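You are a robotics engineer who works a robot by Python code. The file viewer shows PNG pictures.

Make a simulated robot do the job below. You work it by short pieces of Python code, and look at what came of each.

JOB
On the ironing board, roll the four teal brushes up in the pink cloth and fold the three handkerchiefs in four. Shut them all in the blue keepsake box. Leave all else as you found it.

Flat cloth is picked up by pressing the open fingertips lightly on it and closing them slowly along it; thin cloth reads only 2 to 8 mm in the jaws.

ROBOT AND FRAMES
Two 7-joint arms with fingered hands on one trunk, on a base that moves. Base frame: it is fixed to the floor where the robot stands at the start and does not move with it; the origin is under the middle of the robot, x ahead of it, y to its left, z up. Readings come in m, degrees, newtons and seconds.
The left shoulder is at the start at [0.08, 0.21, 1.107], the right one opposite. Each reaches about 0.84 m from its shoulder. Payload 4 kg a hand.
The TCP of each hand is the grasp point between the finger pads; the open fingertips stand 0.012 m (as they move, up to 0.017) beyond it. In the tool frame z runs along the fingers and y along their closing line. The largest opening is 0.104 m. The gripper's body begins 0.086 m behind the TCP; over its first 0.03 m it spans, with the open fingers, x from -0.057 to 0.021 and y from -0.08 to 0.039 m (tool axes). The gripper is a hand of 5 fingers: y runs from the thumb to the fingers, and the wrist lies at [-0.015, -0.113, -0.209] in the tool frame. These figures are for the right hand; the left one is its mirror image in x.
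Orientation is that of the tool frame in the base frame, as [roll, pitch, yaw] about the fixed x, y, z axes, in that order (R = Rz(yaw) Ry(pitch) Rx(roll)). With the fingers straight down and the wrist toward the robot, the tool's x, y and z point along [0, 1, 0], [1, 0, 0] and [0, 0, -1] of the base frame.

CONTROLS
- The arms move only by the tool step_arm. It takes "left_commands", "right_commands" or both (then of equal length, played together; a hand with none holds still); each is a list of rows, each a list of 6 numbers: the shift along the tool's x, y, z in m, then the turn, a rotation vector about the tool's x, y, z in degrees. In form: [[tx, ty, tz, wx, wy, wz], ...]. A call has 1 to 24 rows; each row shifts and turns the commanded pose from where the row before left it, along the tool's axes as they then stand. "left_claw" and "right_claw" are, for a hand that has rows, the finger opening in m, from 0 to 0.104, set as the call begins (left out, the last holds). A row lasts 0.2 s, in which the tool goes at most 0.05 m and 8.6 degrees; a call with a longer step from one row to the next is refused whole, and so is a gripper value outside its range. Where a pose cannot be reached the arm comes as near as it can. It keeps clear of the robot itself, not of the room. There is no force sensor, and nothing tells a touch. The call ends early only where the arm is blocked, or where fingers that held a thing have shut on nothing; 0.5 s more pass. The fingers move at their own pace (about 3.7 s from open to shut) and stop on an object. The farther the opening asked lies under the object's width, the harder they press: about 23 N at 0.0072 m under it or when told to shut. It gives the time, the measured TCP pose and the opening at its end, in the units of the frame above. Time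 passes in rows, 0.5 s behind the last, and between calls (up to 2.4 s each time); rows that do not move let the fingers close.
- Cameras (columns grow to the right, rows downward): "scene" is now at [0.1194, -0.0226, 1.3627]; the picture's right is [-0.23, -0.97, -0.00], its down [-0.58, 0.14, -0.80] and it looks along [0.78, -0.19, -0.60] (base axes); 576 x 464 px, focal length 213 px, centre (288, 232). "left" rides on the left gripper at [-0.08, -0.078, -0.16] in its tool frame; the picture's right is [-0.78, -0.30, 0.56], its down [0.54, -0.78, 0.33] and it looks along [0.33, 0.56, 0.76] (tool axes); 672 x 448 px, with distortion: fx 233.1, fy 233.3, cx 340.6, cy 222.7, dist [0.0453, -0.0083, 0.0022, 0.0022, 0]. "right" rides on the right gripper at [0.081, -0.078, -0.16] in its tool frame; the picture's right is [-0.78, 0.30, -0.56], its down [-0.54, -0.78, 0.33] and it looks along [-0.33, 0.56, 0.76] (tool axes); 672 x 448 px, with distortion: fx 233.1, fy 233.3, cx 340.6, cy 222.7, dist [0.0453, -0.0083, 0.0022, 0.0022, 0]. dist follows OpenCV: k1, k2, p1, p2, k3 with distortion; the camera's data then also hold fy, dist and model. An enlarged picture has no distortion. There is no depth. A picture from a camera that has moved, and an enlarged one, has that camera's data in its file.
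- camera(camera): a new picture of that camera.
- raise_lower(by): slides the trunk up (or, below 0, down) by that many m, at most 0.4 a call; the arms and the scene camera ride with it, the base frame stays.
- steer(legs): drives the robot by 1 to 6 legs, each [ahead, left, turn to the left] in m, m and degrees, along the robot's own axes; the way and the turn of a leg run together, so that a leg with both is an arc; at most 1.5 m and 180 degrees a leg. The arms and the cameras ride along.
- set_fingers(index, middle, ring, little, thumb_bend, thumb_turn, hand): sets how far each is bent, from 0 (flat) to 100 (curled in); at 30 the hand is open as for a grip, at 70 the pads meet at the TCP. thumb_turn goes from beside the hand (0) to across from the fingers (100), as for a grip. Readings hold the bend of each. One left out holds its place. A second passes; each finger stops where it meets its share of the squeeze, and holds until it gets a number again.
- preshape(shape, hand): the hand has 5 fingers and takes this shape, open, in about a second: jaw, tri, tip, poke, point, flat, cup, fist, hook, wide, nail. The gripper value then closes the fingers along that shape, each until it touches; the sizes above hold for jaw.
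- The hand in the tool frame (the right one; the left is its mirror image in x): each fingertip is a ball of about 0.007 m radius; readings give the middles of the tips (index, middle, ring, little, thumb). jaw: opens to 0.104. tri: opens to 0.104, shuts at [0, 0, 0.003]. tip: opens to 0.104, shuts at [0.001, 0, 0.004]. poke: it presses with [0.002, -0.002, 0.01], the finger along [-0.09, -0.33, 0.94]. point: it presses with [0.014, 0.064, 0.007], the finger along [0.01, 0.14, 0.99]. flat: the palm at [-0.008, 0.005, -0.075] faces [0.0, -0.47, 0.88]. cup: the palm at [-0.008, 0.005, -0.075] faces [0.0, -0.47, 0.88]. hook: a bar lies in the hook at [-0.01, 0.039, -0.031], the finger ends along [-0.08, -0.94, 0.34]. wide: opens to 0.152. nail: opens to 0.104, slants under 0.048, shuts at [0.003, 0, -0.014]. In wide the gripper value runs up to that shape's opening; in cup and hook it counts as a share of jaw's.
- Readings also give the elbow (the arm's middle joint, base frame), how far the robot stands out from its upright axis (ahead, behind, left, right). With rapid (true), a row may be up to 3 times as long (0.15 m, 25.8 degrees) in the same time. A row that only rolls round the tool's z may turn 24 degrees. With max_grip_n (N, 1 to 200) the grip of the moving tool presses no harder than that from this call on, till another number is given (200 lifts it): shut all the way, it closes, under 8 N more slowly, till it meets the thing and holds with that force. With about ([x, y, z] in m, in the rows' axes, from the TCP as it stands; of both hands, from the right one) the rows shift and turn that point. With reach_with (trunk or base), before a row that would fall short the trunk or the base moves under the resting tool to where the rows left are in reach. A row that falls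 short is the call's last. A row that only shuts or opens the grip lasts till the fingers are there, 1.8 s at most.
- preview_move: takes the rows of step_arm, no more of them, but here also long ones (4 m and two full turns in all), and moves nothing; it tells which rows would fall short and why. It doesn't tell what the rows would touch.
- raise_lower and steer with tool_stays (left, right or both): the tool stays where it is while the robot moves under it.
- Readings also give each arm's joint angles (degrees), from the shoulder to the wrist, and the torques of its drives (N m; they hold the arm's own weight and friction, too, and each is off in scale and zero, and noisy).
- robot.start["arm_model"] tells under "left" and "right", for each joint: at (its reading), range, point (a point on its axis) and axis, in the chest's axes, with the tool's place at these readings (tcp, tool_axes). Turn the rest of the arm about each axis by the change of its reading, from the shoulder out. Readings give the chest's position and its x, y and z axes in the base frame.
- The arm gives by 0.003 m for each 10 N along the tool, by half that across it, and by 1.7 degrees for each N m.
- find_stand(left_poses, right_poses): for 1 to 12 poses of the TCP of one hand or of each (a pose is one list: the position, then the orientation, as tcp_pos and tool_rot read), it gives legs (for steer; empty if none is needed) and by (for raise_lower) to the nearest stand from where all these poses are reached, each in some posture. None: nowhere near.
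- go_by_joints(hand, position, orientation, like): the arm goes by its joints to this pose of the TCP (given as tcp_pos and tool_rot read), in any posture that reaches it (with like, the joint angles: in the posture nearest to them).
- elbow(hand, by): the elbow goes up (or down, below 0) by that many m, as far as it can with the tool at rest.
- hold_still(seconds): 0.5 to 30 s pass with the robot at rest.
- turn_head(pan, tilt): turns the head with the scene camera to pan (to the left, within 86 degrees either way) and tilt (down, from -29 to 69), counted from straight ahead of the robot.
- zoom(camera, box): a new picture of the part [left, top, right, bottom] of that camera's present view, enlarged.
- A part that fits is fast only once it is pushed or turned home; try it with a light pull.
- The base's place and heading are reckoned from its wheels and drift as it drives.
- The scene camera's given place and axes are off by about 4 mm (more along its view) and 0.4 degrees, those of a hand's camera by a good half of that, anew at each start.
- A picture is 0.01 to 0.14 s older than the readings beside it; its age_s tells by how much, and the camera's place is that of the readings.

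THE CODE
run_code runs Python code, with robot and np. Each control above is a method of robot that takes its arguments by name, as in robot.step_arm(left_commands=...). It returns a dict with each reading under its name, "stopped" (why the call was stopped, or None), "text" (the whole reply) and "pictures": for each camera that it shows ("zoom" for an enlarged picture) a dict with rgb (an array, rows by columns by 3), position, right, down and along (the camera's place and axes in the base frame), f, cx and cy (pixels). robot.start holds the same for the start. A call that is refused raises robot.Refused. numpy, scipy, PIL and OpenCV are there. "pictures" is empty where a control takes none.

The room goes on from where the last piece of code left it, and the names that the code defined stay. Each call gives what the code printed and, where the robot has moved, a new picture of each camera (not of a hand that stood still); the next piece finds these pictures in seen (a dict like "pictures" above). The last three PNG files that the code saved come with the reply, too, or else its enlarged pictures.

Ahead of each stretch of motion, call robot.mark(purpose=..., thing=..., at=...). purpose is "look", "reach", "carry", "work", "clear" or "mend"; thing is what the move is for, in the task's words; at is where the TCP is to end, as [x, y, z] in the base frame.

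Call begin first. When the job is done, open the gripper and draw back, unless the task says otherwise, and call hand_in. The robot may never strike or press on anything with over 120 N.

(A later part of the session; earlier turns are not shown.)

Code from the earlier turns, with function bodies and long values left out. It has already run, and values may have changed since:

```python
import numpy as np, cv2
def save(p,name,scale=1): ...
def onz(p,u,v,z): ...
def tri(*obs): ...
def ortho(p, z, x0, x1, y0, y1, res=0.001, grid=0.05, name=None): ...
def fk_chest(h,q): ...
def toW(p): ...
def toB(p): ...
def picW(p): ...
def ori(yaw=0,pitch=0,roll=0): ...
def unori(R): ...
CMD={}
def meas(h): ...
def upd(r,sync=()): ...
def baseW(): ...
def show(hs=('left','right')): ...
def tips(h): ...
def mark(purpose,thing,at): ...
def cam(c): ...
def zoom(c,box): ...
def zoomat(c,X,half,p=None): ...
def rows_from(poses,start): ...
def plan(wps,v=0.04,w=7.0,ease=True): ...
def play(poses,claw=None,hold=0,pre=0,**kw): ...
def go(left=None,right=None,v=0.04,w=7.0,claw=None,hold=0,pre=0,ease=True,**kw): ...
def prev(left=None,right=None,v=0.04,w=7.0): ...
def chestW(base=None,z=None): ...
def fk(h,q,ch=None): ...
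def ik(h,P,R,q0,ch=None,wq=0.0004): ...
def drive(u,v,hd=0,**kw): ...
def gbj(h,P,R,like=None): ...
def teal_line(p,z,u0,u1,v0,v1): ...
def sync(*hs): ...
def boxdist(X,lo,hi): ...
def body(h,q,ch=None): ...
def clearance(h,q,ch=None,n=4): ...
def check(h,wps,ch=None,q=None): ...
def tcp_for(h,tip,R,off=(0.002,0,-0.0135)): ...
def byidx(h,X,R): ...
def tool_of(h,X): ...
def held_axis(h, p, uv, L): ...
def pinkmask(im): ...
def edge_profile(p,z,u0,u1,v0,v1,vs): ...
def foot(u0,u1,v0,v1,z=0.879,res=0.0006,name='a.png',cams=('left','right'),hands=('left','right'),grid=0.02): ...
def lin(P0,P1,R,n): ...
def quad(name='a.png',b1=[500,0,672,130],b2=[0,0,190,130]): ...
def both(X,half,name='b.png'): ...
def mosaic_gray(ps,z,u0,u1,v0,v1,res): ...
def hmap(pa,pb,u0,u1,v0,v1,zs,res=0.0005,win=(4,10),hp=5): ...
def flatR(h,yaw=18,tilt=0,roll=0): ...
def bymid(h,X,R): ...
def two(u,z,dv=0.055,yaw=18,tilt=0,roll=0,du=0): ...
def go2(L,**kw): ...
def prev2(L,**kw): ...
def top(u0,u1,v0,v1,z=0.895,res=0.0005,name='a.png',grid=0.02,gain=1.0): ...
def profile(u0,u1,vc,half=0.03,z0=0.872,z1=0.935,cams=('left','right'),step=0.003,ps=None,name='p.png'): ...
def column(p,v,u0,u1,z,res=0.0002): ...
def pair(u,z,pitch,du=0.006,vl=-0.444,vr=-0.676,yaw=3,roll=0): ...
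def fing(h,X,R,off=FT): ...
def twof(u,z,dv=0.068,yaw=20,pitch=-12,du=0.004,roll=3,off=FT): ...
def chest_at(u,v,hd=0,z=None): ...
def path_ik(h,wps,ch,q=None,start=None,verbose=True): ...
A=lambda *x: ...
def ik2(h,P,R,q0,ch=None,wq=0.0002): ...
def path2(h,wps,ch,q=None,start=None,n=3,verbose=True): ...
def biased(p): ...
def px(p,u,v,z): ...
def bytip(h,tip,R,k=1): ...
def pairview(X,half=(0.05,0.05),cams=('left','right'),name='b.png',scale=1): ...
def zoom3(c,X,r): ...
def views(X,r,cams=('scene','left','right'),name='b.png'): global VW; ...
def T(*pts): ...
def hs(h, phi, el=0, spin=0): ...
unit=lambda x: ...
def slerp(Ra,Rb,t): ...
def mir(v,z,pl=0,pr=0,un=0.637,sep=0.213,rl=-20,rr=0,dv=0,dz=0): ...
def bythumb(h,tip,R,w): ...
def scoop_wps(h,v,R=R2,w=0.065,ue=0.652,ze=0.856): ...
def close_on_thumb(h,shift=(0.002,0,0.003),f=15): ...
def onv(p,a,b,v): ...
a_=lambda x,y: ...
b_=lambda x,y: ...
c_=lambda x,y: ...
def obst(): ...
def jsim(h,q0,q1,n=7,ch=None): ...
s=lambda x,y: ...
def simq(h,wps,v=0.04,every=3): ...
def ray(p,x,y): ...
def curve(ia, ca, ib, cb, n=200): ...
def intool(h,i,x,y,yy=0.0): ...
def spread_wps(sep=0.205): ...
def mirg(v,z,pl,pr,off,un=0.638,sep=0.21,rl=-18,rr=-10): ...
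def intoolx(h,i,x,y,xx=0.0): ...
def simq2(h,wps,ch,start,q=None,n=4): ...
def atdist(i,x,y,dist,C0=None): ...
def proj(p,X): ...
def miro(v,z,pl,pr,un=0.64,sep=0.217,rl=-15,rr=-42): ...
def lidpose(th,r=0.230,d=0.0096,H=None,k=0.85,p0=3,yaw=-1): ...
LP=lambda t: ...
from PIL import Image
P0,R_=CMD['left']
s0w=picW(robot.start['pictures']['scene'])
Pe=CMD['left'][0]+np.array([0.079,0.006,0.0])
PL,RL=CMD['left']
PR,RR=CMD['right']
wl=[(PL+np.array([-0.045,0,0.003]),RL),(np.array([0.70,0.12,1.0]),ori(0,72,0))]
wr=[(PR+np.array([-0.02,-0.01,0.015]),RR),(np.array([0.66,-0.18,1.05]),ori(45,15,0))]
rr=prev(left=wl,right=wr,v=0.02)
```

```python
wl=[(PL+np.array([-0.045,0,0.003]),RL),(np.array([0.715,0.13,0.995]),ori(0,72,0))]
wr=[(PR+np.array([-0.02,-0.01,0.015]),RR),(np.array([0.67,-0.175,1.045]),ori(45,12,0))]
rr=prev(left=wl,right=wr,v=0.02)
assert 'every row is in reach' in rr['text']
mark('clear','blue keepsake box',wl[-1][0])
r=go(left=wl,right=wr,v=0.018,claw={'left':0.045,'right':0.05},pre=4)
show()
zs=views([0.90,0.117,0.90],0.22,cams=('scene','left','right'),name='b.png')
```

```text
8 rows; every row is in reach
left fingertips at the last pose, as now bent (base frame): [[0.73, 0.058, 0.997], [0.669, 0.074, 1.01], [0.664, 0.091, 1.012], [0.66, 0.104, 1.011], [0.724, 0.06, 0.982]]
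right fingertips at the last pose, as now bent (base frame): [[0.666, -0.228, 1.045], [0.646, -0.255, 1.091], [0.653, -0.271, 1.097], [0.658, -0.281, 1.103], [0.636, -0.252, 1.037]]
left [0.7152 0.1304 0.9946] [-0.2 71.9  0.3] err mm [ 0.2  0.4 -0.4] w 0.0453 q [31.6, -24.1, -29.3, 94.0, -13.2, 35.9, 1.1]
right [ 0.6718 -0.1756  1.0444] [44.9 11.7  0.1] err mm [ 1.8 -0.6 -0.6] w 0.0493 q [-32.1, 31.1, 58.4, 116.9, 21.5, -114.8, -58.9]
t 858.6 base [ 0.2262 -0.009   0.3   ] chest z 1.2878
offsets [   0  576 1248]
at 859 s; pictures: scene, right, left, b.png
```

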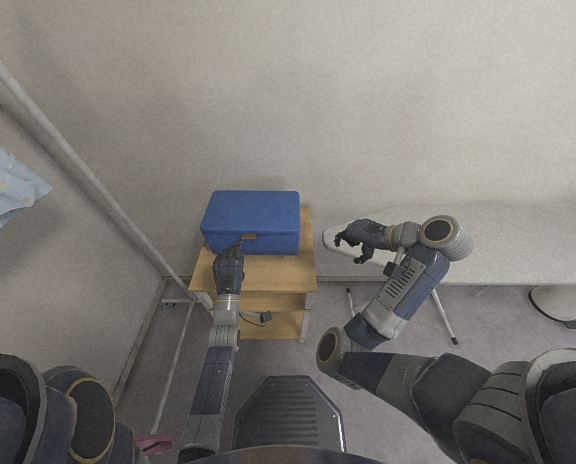

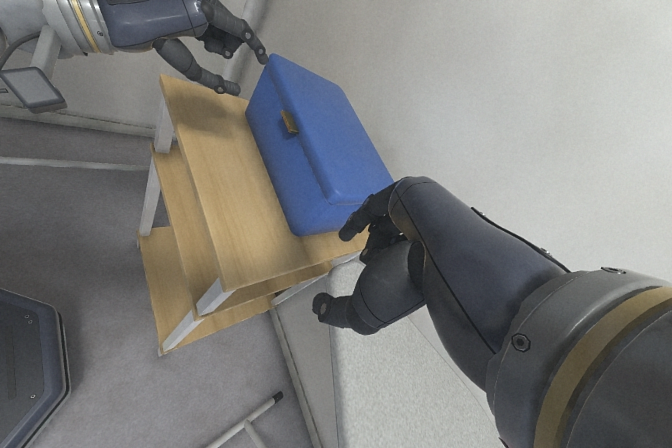

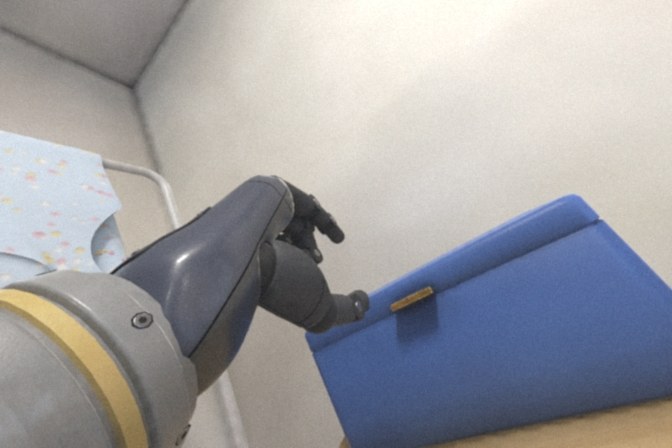

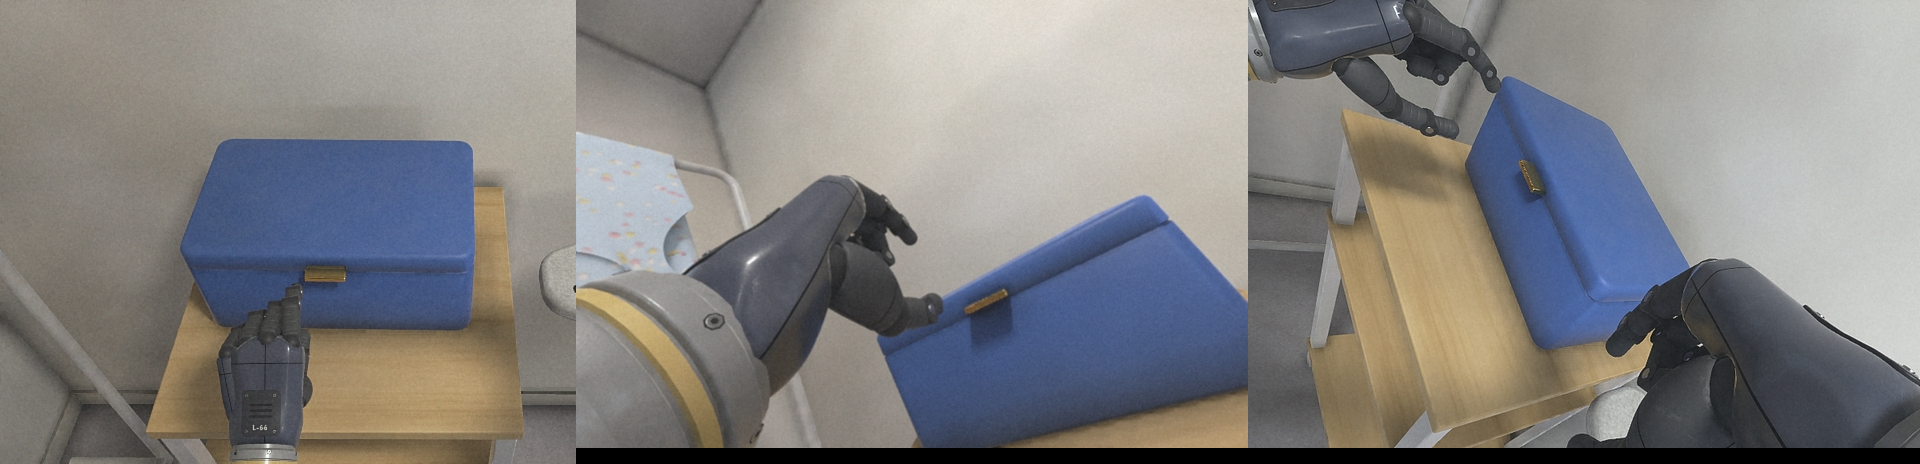

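```python
z1=robot.zoom(camera='left',box=[520,175,650,262])['pictures']['zoom']
z2=robot.zoom(camera='left',box=[290,275,450,382])['pictures']['zoom']
Image.fromarray(np.hstack([np.asarray(z2['rgb']),np.asarray(z1['rgb'])]).astype(np.uint8)).save('a.png')
s1=robot.camera(camera='scene')['pictures']['scene']
s0=robot.start['pictures']['scene']
Image.fromarray(np.hstack([np.asarray(s0['rgb']),np.asarray(s1['rgb'])]).astype(np.uint8)).resize((1920,773),Image.BICUBIC).save('b.png')
im,zz=top(0.6,1.14,-0.15,0.42,z=0.803,res=0.001,name='c.png',grid=0.05)
show()
```

```text
left [0.7152 0.1304 0.9946] [-0.2 71.9  0.3] err mm [ 0.2  0.4 -0.4] w 0.0453 q [31.6, -24.1, -29.3, 94.0, -13.2, 35.9, 1.1]
right [ 0.6718 -0.1756  1.0444] [44.9 11.7  0.1] err mm [ 1.8 -0.6 -0.6] w 0.0493 q [-32.1, 31.1, 58.4, 116.9, 21.5, -114.8, -58.9]
t 858.6 base [ 0.2262 -0.009   0.3   ] chest z 1.2878
at 859 s; pictures: a.png, b.png, c.png
```

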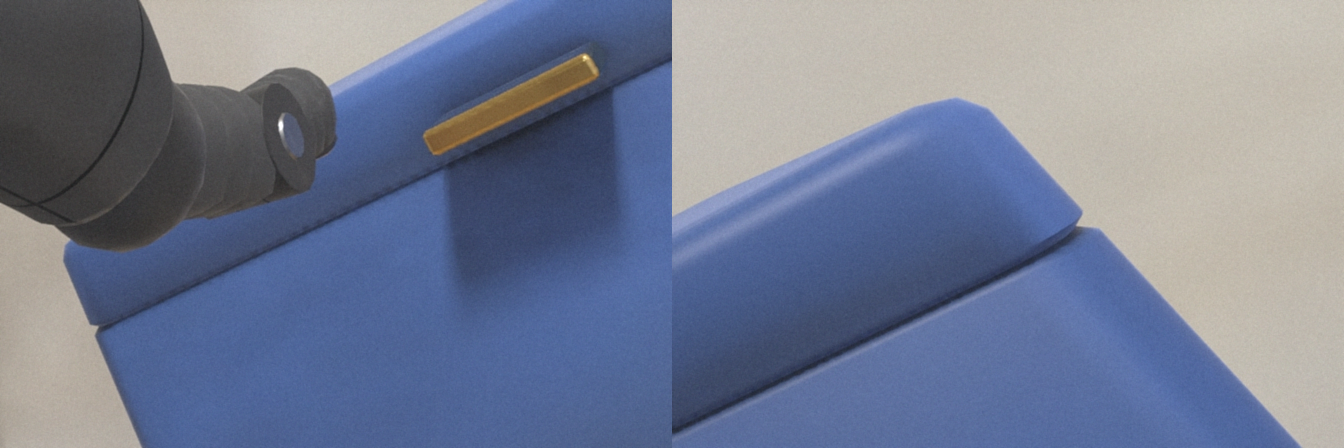

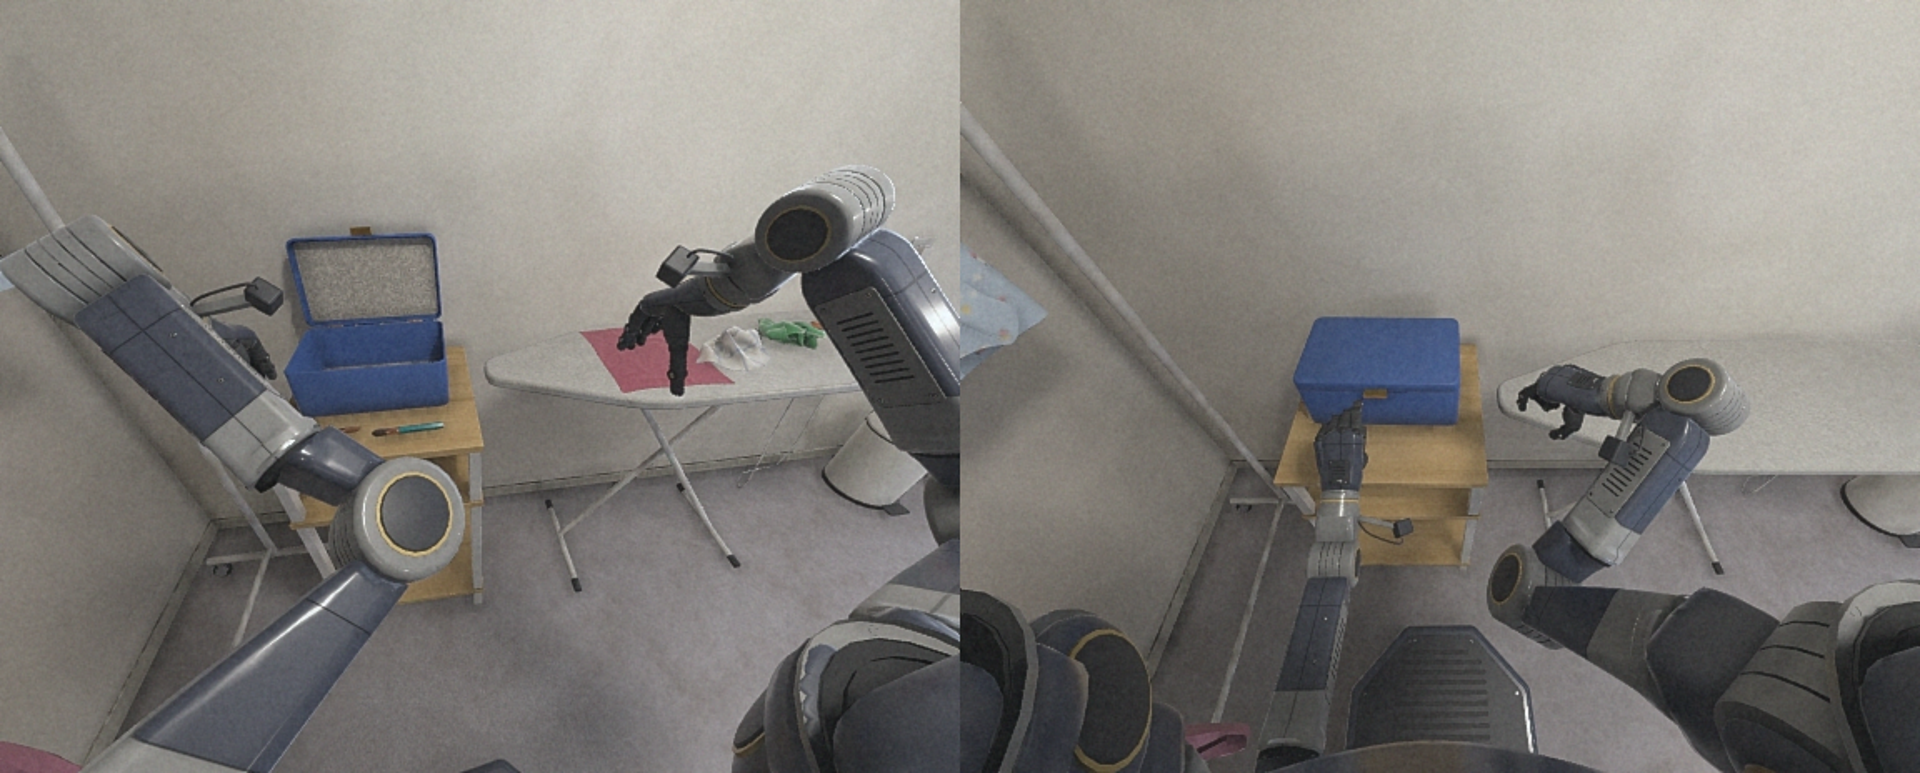

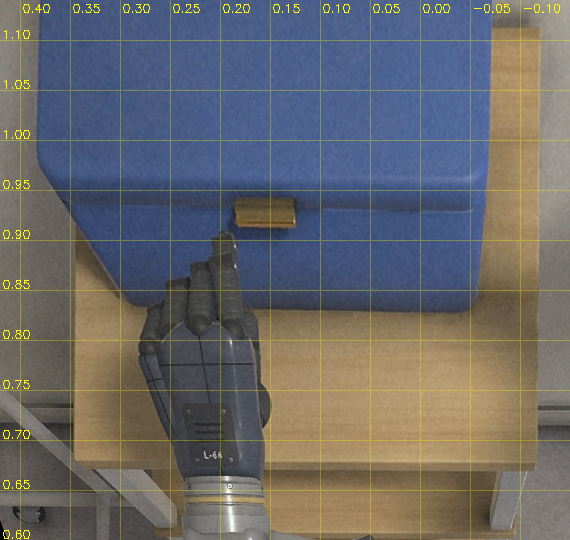

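Request:
hand_in()

```text
Handed in.
```

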